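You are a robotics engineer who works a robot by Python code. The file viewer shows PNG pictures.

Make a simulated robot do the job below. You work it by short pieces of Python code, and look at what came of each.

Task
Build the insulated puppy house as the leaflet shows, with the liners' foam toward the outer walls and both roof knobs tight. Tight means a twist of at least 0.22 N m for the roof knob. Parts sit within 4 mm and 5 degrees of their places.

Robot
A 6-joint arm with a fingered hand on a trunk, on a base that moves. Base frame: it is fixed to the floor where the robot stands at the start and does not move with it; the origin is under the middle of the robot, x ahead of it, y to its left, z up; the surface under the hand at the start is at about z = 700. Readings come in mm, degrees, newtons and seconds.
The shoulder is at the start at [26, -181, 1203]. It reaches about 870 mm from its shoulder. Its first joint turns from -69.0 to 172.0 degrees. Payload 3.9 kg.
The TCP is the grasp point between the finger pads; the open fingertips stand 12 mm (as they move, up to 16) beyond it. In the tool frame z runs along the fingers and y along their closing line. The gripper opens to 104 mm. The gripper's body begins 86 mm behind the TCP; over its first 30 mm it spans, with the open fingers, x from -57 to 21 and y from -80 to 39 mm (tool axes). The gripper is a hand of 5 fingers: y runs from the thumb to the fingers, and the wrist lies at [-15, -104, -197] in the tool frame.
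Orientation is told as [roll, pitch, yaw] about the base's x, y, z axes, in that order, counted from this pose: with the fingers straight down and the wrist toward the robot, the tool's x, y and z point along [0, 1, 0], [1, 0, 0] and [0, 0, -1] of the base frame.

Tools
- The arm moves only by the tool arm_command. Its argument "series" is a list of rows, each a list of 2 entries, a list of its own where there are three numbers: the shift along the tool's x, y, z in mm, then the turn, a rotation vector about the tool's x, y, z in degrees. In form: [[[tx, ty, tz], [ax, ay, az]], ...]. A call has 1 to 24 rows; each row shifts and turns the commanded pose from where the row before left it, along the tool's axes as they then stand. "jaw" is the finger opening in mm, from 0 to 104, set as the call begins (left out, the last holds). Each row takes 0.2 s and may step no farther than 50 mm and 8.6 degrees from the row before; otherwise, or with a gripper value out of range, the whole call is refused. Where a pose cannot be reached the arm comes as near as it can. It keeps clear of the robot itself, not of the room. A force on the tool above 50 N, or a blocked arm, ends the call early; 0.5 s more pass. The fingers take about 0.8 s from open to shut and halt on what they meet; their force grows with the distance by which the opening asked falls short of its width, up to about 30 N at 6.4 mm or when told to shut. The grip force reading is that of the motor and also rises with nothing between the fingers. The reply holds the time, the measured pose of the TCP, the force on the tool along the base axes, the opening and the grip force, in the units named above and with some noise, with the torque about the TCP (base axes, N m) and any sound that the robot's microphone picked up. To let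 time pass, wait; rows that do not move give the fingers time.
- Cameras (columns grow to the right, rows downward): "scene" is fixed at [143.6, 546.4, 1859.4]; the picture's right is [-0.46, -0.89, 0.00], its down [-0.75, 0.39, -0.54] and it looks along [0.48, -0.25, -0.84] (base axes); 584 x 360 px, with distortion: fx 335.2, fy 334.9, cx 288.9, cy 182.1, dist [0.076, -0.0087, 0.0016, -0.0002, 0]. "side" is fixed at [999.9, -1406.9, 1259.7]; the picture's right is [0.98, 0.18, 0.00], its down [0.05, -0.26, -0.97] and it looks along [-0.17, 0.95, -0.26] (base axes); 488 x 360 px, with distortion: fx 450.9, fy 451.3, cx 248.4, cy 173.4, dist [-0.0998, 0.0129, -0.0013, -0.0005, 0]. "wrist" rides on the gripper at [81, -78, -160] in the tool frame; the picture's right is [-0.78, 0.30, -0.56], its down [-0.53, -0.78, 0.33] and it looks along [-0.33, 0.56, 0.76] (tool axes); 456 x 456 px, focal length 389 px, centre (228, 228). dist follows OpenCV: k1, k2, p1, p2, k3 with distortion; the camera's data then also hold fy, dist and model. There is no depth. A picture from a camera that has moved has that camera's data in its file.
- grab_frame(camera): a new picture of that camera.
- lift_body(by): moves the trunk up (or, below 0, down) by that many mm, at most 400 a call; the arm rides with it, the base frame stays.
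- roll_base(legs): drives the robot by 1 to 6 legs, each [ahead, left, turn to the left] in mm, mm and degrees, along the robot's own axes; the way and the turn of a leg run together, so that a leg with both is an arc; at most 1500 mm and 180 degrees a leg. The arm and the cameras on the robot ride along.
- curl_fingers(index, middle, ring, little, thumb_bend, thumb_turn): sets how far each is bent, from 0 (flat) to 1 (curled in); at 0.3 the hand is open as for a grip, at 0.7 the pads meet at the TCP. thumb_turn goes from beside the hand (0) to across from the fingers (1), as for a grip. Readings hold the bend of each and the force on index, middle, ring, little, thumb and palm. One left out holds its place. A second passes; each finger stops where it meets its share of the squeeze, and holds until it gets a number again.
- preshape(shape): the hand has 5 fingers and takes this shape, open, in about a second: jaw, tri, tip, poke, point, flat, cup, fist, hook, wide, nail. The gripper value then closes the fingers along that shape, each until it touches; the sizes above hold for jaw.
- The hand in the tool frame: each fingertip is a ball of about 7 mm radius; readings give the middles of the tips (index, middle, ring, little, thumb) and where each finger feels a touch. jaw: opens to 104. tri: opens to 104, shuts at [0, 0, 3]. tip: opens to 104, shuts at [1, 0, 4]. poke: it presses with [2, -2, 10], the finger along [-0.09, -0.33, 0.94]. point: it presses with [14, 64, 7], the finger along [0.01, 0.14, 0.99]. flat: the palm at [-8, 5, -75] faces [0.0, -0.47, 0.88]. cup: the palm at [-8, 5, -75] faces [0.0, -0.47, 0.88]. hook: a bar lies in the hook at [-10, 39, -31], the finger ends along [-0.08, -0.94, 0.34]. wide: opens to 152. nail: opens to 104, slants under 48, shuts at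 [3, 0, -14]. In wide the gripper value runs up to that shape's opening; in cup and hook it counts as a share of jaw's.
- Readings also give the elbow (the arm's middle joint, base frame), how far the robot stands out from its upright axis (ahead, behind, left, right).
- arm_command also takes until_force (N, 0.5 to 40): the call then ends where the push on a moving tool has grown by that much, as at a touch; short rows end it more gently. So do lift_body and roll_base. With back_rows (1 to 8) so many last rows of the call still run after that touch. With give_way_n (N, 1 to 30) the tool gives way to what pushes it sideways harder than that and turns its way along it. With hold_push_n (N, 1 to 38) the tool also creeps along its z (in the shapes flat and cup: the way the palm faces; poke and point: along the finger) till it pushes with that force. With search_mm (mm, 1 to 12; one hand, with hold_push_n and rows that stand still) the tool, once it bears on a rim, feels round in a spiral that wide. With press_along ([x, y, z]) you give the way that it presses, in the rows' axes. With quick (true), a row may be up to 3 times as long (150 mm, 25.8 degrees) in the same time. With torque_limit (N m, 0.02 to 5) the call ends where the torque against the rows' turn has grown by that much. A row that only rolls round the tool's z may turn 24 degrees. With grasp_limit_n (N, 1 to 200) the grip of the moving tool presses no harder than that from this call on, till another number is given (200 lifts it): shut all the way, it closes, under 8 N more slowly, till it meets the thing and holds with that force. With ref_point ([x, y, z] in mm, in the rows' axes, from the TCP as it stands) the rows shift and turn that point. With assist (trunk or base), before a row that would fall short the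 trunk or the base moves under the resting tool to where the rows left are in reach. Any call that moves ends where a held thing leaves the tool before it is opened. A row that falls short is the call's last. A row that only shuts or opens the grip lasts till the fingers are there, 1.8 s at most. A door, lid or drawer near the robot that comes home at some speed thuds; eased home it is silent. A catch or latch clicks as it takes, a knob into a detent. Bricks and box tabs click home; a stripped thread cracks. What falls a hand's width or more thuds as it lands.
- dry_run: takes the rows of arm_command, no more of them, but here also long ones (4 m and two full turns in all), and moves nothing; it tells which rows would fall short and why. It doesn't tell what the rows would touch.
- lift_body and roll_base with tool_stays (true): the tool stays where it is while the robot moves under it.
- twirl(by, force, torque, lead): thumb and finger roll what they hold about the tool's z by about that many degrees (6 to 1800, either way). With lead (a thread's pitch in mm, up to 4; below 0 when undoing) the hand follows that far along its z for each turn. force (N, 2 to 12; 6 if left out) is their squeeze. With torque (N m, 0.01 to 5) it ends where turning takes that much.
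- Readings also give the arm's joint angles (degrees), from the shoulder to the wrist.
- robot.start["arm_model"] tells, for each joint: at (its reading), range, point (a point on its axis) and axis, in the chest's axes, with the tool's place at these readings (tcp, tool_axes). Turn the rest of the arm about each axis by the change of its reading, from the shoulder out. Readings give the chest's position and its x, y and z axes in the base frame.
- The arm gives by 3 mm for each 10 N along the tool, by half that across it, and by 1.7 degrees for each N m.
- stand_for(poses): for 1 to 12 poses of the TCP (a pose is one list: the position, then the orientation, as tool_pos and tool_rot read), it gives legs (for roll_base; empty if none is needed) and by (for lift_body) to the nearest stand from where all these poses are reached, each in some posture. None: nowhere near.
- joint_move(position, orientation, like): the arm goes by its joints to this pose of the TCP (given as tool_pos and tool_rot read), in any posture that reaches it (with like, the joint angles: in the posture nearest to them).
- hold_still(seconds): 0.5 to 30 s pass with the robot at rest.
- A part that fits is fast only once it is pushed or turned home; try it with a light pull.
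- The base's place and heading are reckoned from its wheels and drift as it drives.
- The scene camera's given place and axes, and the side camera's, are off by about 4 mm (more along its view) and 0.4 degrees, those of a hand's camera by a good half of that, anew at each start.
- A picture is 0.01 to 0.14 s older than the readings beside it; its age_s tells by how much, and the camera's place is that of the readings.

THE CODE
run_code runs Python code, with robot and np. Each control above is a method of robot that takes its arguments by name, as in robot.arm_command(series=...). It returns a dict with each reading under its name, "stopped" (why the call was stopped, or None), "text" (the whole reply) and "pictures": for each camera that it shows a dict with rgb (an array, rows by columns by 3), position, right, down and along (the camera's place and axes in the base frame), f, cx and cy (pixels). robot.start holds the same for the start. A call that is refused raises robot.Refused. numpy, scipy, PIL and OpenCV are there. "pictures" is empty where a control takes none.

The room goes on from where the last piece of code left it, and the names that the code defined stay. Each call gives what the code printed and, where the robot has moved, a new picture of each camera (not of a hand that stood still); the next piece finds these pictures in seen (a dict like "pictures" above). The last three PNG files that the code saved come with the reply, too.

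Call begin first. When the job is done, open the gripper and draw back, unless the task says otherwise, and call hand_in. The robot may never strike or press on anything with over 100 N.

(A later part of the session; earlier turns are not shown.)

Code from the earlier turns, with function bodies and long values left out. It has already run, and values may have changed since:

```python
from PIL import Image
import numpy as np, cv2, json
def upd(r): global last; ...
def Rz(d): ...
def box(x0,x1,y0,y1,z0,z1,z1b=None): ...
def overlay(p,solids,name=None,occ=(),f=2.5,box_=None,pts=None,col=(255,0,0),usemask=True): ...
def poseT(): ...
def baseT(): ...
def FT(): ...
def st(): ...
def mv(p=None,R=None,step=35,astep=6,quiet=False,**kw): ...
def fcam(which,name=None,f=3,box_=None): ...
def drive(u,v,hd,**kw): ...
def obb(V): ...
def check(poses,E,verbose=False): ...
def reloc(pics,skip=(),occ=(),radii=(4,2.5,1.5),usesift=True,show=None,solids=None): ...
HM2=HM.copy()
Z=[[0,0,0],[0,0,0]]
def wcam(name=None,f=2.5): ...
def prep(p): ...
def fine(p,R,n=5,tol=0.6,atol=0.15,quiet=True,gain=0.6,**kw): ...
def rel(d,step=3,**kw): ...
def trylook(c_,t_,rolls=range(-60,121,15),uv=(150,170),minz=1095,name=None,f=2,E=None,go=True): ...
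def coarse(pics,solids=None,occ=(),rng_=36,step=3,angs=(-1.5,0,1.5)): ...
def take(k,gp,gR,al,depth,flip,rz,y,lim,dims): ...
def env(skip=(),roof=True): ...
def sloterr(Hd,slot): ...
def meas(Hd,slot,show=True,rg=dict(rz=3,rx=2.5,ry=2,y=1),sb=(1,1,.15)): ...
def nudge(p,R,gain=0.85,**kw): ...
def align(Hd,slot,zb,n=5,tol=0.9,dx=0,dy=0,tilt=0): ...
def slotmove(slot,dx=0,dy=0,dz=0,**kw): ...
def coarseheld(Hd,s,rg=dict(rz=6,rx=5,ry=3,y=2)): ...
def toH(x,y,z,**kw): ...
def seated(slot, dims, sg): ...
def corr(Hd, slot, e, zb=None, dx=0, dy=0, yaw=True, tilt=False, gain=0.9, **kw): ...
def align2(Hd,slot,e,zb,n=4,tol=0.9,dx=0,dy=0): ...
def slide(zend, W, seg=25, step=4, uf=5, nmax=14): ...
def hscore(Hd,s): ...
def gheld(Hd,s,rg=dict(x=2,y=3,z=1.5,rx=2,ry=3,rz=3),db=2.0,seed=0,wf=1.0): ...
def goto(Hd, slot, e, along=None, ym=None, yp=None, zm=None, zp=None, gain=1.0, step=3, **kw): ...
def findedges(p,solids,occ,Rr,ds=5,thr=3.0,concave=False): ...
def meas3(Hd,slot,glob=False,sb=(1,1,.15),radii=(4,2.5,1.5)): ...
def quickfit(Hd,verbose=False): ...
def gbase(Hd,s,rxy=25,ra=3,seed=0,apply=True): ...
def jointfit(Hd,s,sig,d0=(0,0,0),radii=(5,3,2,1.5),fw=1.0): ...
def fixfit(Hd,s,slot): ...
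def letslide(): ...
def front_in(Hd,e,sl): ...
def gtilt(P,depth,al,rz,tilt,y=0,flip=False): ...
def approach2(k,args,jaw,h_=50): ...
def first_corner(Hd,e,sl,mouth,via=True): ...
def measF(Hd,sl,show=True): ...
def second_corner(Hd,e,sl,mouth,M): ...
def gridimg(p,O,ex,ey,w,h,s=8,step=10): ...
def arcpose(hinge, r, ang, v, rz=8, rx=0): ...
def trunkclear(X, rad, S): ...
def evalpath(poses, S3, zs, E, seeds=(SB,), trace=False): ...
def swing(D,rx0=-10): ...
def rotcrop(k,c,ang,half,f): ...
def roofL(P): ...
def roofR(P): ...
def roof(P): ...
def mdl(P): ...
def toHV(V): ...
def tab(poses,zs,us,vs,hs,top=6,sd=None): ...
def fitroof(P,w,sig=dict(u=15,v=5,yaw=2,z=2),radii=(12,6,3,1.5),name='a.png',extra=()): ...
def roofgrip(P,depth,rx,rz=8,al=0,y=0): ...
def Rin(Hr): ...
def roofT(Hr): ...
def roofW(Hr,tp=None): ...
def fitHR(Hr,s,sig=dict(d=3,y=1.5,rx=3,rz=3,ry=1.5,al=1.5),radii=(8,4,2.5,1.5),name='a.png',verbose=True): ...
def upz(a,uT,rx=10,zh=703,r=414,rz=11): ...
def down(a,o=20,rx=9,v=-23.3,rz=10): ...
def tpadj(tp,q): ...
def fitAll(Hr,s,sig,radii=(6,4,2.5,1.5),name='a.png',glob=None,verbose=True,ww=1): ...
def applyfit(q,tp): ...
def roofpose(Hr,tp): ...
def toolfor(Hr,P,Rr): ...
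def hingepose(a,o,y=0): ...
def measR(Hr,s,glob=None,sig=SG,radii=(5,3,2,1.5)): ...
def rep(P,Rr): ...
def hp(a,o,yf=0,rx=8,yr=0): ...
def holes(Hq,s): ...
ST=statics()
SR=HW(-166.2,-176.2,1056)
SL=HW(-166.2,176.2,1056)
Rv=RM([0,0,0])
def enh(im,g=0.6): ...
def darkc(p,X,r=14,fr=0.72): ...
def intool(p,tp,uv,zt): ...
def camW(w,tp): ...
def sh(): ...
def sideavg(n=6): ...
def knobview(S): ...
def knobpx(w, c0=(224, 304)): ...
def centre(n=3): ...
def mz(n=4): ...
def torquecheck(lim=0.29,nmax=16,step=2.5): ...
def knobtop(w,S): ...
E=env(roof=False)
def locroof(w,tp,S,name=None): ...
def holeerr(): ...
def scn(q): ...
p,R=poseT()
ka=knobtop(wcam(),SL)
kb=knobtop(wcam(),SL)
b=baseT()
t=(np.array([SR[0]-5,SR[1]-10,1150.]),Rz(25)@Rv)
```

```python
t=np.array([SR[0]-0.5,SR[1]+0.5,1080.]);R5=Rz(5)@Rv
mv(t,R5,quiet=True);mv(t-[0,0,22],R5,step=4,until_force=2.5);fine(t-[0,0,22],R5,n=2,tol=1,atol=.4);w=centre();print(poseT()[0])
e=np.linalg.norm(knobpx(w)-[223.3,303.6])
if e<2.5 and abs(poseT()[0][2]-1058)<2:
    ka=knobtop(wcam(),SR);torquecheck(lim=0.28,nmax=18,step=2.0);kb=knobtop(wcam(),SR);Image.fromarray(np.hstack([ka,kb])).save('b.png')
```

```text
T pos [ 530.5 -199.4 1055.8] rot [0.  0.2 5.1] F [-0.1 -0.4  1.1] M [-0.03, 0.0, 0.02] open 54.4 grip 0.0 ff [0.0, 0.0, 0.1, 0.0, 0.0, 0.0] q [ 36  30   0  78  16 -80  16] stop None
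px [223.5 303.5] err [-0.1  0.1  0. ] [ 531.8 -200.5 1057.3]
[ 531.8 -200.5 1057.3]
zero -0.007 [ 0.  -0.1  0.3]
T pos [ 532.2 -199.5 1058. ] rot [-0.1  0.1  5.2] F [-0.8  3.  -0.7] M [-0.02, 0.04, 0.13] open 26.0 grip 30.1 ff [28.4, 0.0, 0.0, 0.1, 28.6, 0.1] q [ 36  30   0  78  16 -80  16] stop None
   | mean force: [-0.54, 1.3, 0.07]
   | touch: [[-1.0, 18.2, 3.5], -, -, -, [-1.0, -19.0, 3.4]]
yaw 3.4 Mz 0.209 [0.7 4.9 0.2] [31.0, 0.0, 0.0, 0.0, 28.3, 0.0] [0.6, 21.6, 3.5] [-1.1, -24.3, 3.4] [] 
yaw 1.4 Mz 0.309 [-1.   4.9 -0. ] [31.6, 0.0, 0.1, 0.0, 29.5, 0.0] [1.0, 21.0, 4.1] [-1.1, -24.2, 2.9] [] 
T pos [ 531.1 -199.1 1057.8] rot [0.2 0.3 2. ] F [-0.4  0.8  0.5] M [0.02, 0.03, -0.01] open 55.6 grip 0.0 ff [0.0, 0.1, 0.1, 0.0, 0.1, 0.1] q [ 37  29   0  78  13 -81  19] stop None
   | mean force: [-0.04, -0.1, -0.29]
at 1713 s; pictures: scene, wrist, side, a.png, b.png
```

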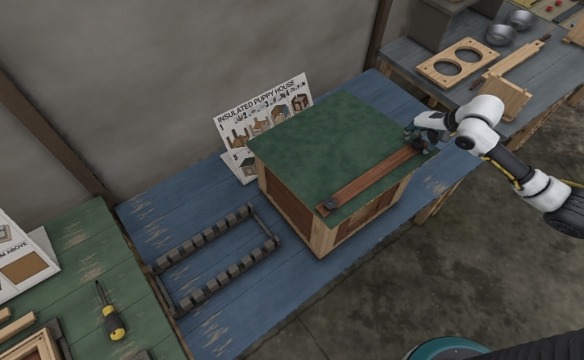

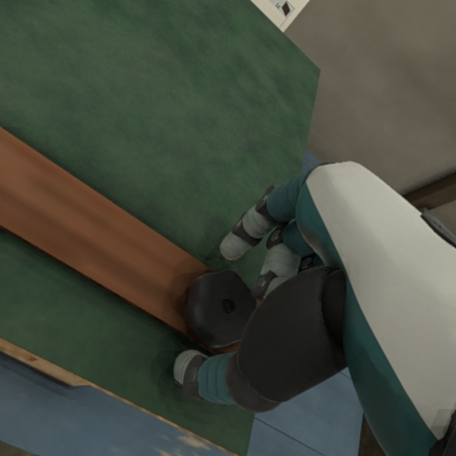

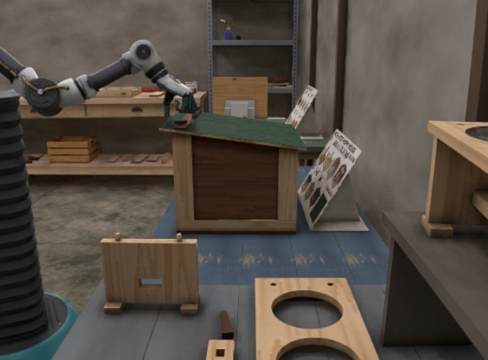

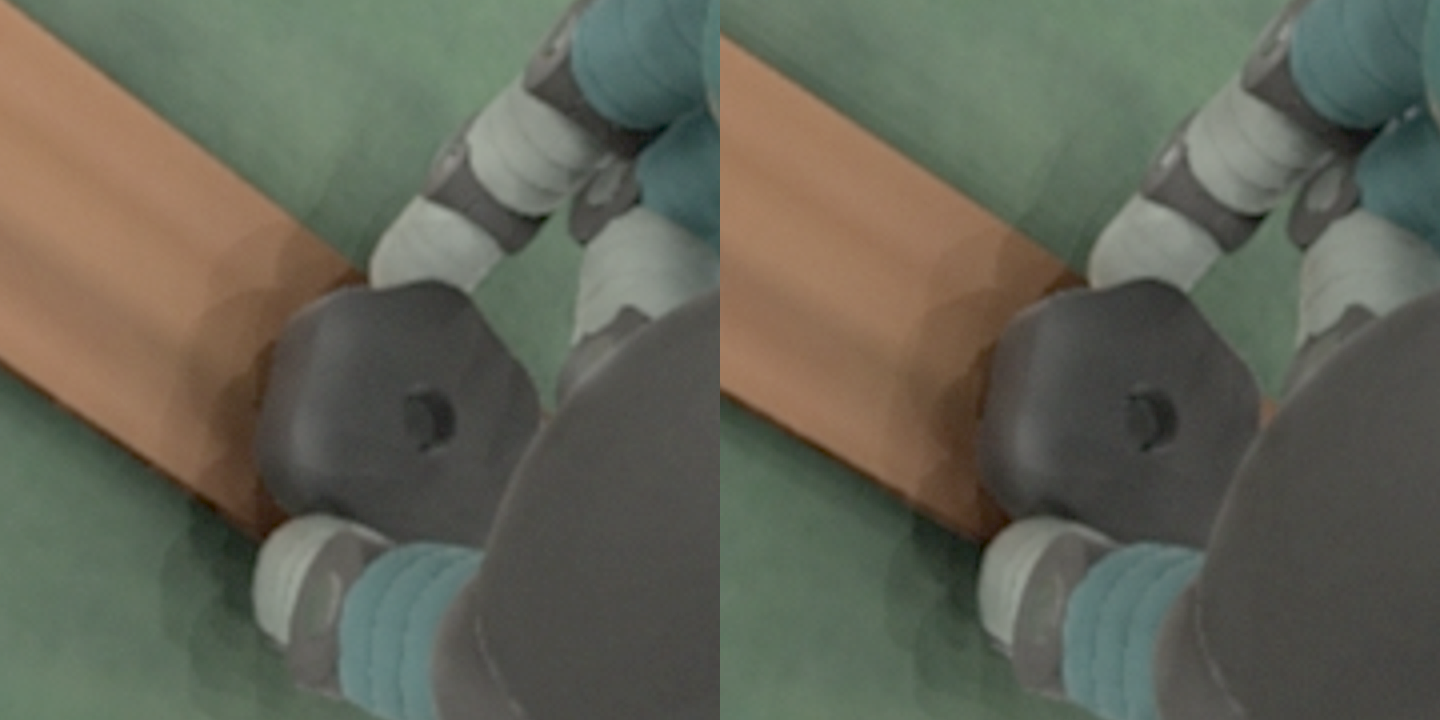

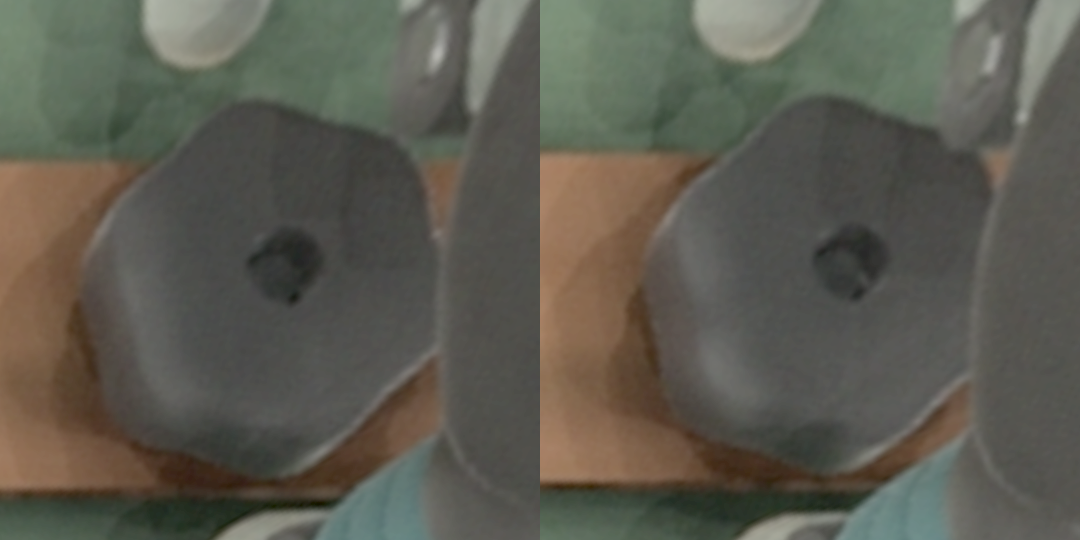

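```python
rel([0,0,80],step=10);upd(robot.preshape(shape='jaw'));upd(robot.arm_command(series=[Z]*2,jaw=104))
b=baseT();drive(b[0]-330,b[1]+60,b[2])
w=trylook(np.array([110,-40,1120.]),np.array([520,-24,900.]),minz=900,E=E,uv=(160,170),rolls=range(-90,121,15))
if w is not None: Image.fromarray(enh(overlay(w,[],f=2.2),0.75)).save('c.png')
sc=fcam('scene');sd=fcam('side')
s0=robot.start['pictures']
Image.fromarray(np.hstack([cv2.resize(np.asarray(x).astype(np.uint8),None,fx=1.7,fy=1.7,interpolation=cv2.INTER_CUBIC) for x in(s0['scene']['rgb'],sc['rgb'])])).save('a.png')
Image.fromarray(np.hstack([cv2.resize(np.asarray(x).astype(np.uint8),None,fx=2,fy=2,interpolation=cv2.INTER_CUBIC) for x in(s0['side']['rgb'],sd['rgb'])])).save('b.png');st()
```

```text
H [-166.7 -177.4 1138.4] rot [-0.2  0.   1. ] F [ 0.1 -0.   0.4] M [0.01, -0.01, -0.01] op 55.6 ff [0.0, 0.1, 0.1, 0.0, 0.0, 0.0] 
T pos [ 209.1 -143.7 1138. ] rot [ 0.  -0.1  1. ] F [ 0.6 -0.9  0. ] M [0.02, -0.0, 0.0] open 103.0 grip 0.1 ff [0.0, 0.0, 0.0, 0.0, 0.0, 0.0] q [ 46  29   0  79  12 -91  17] stop None
base [-533.8   -2.3   29.1]
look [ 110.  -40. 1120.] roll -90 margin 24 tcp [ 302.5  -59.1 1091.2]
T pos [ 302.2  -57.8 1089.7] rot [-65.3  26.7  62. ] F [0.  0.4 0.4] M [-0.01, 0.01, 0.01] open 103.0 grip 0.1 ff [0.0, 0.1, 0.0, 0.0, 0.0, 0.1] q [ 50  10   0  52 -17 -51 -71] stop None
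   | mean force: [0.15, 0.19, 0.05]
at 1724 s; pictures: scene, wrist, side, c.png, a.png, b.png
```

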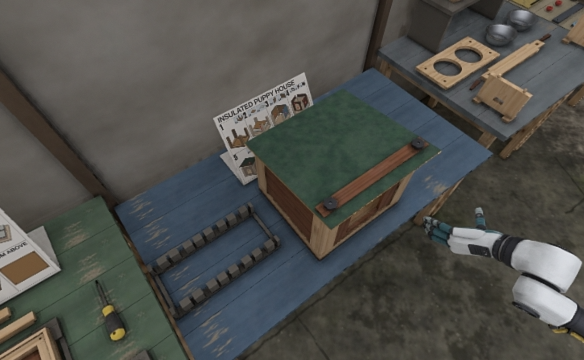

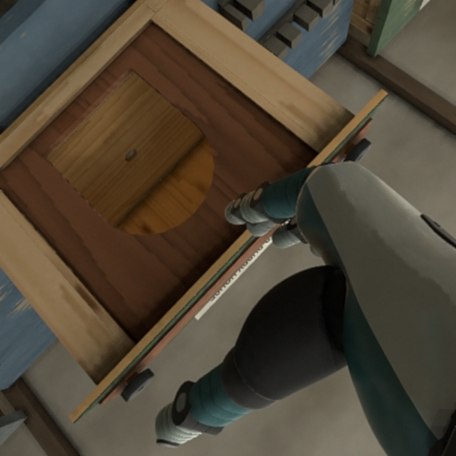

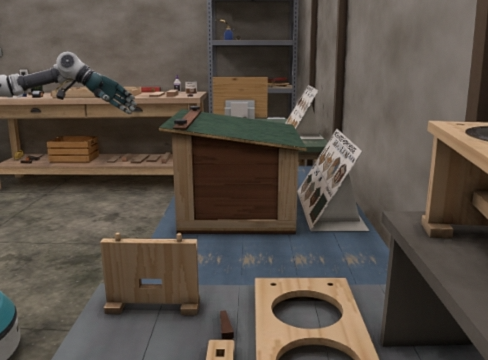

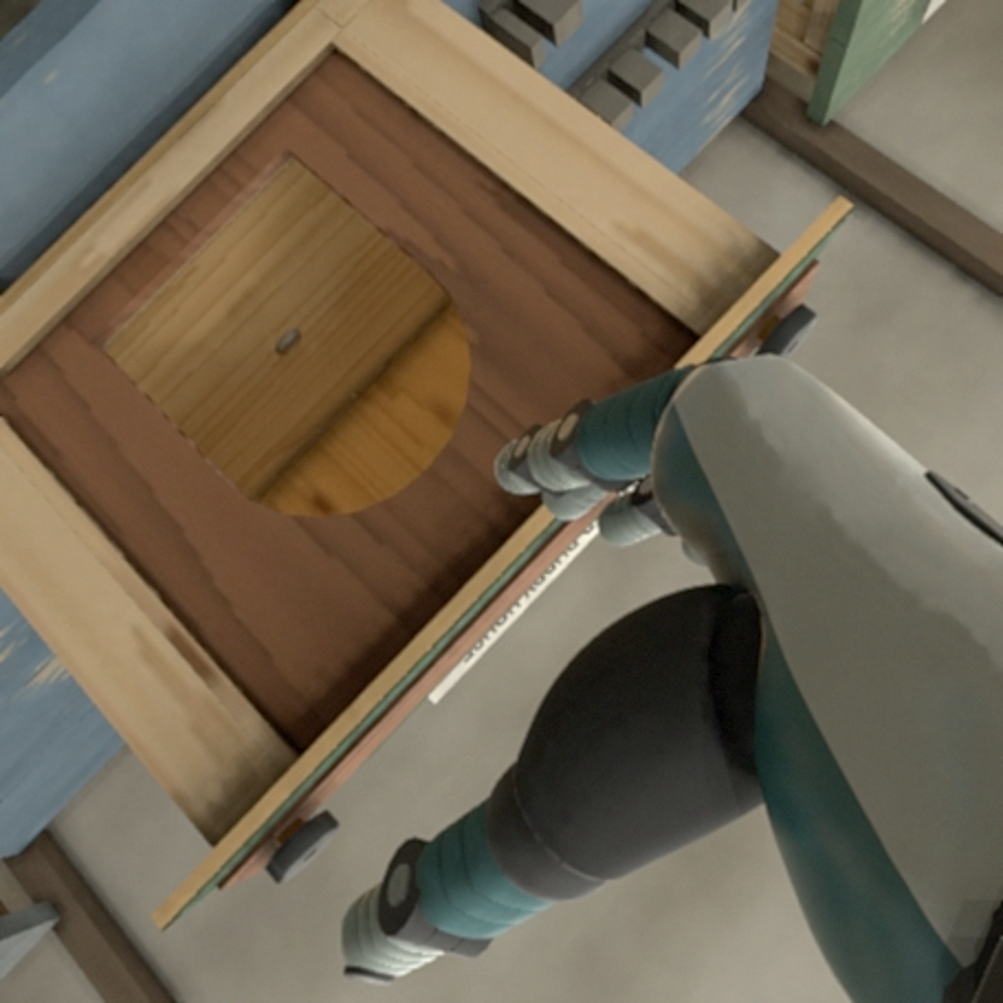

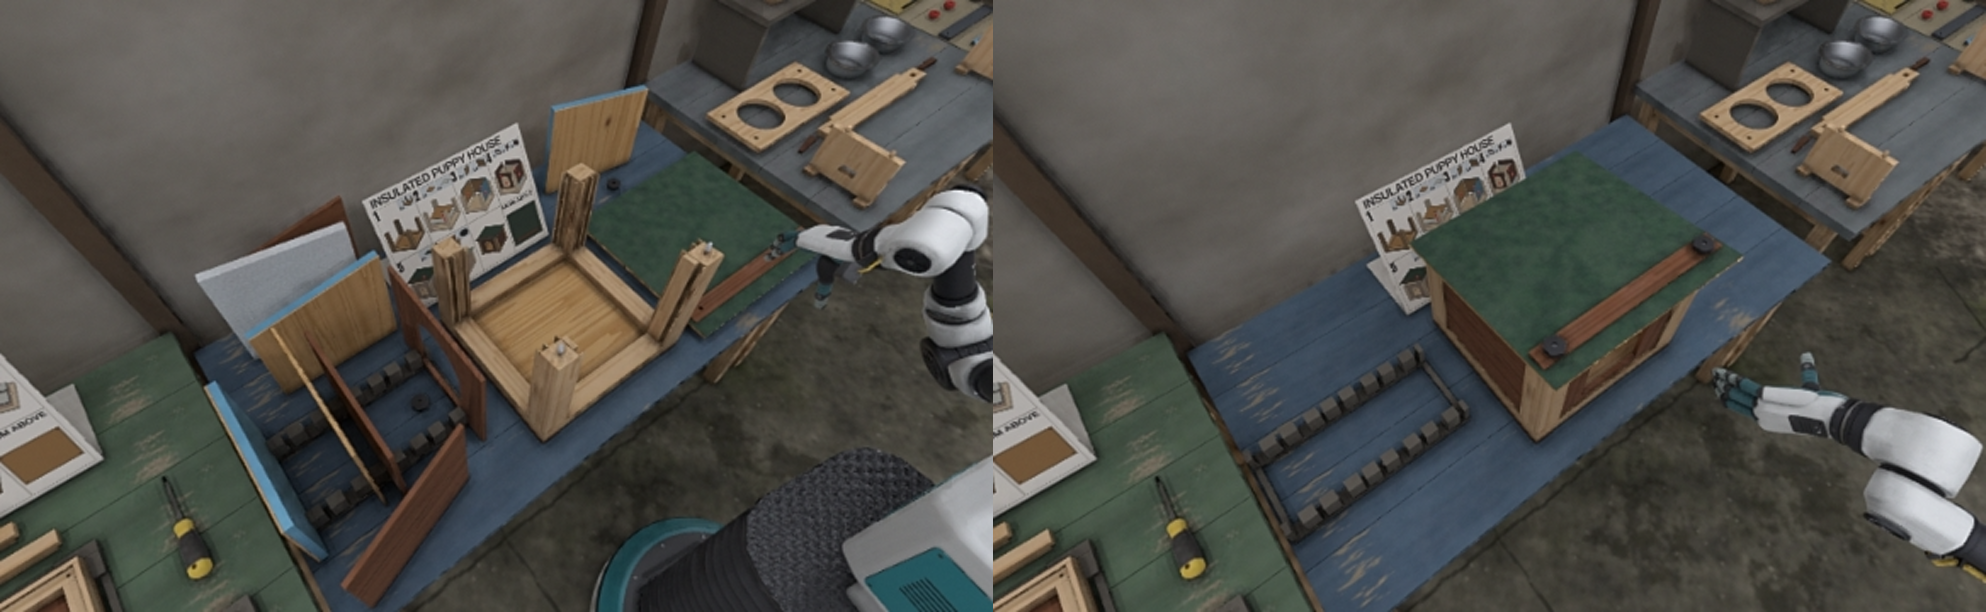

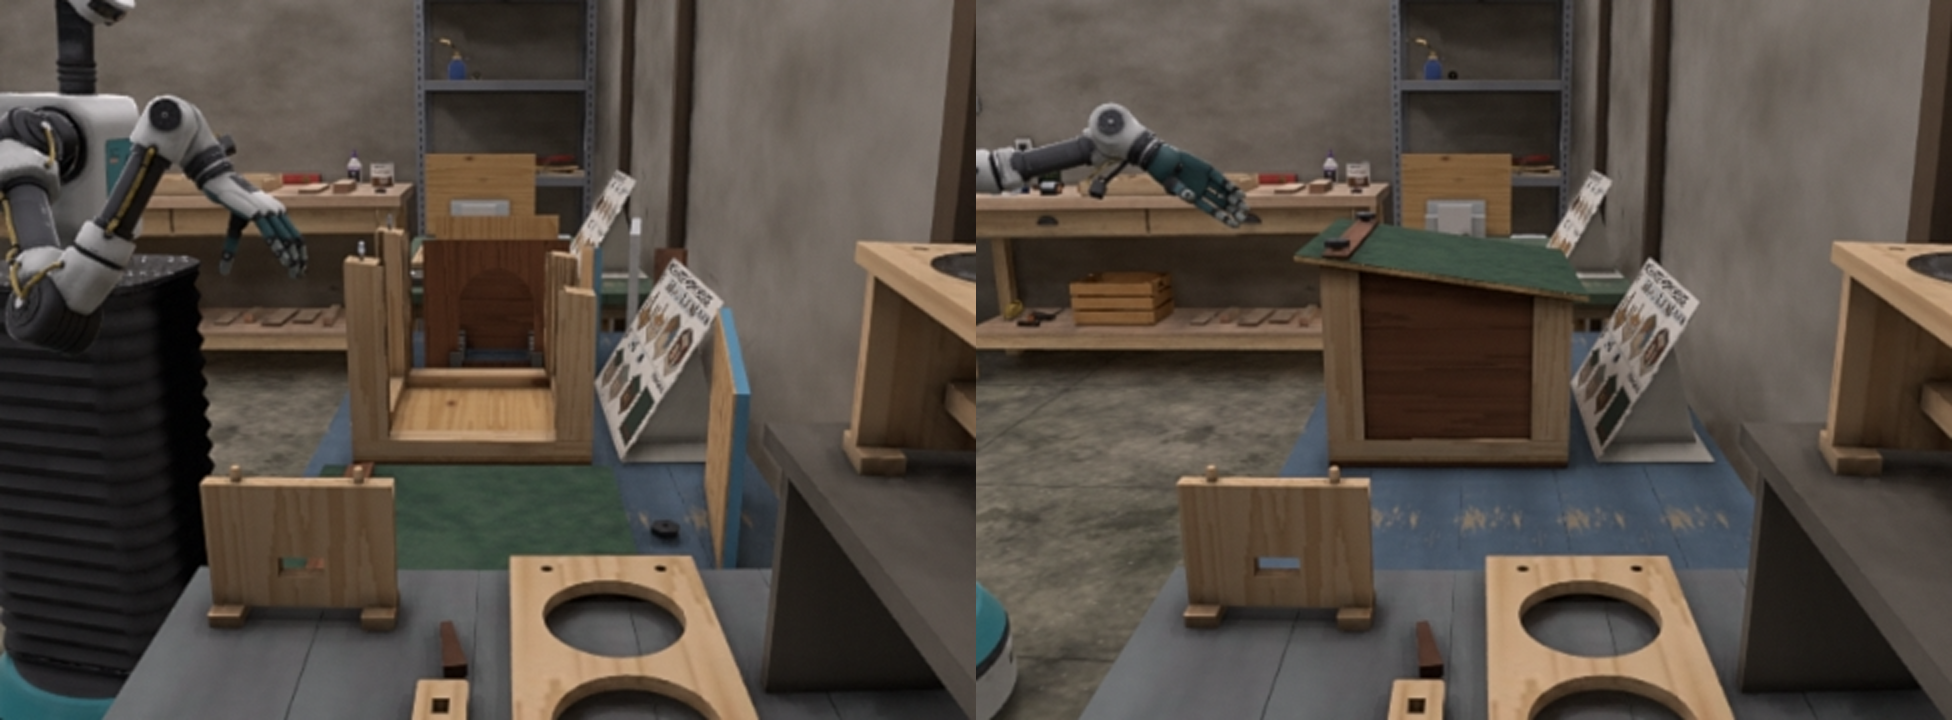

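Request:
hand_in()

```text
Handed in.
```

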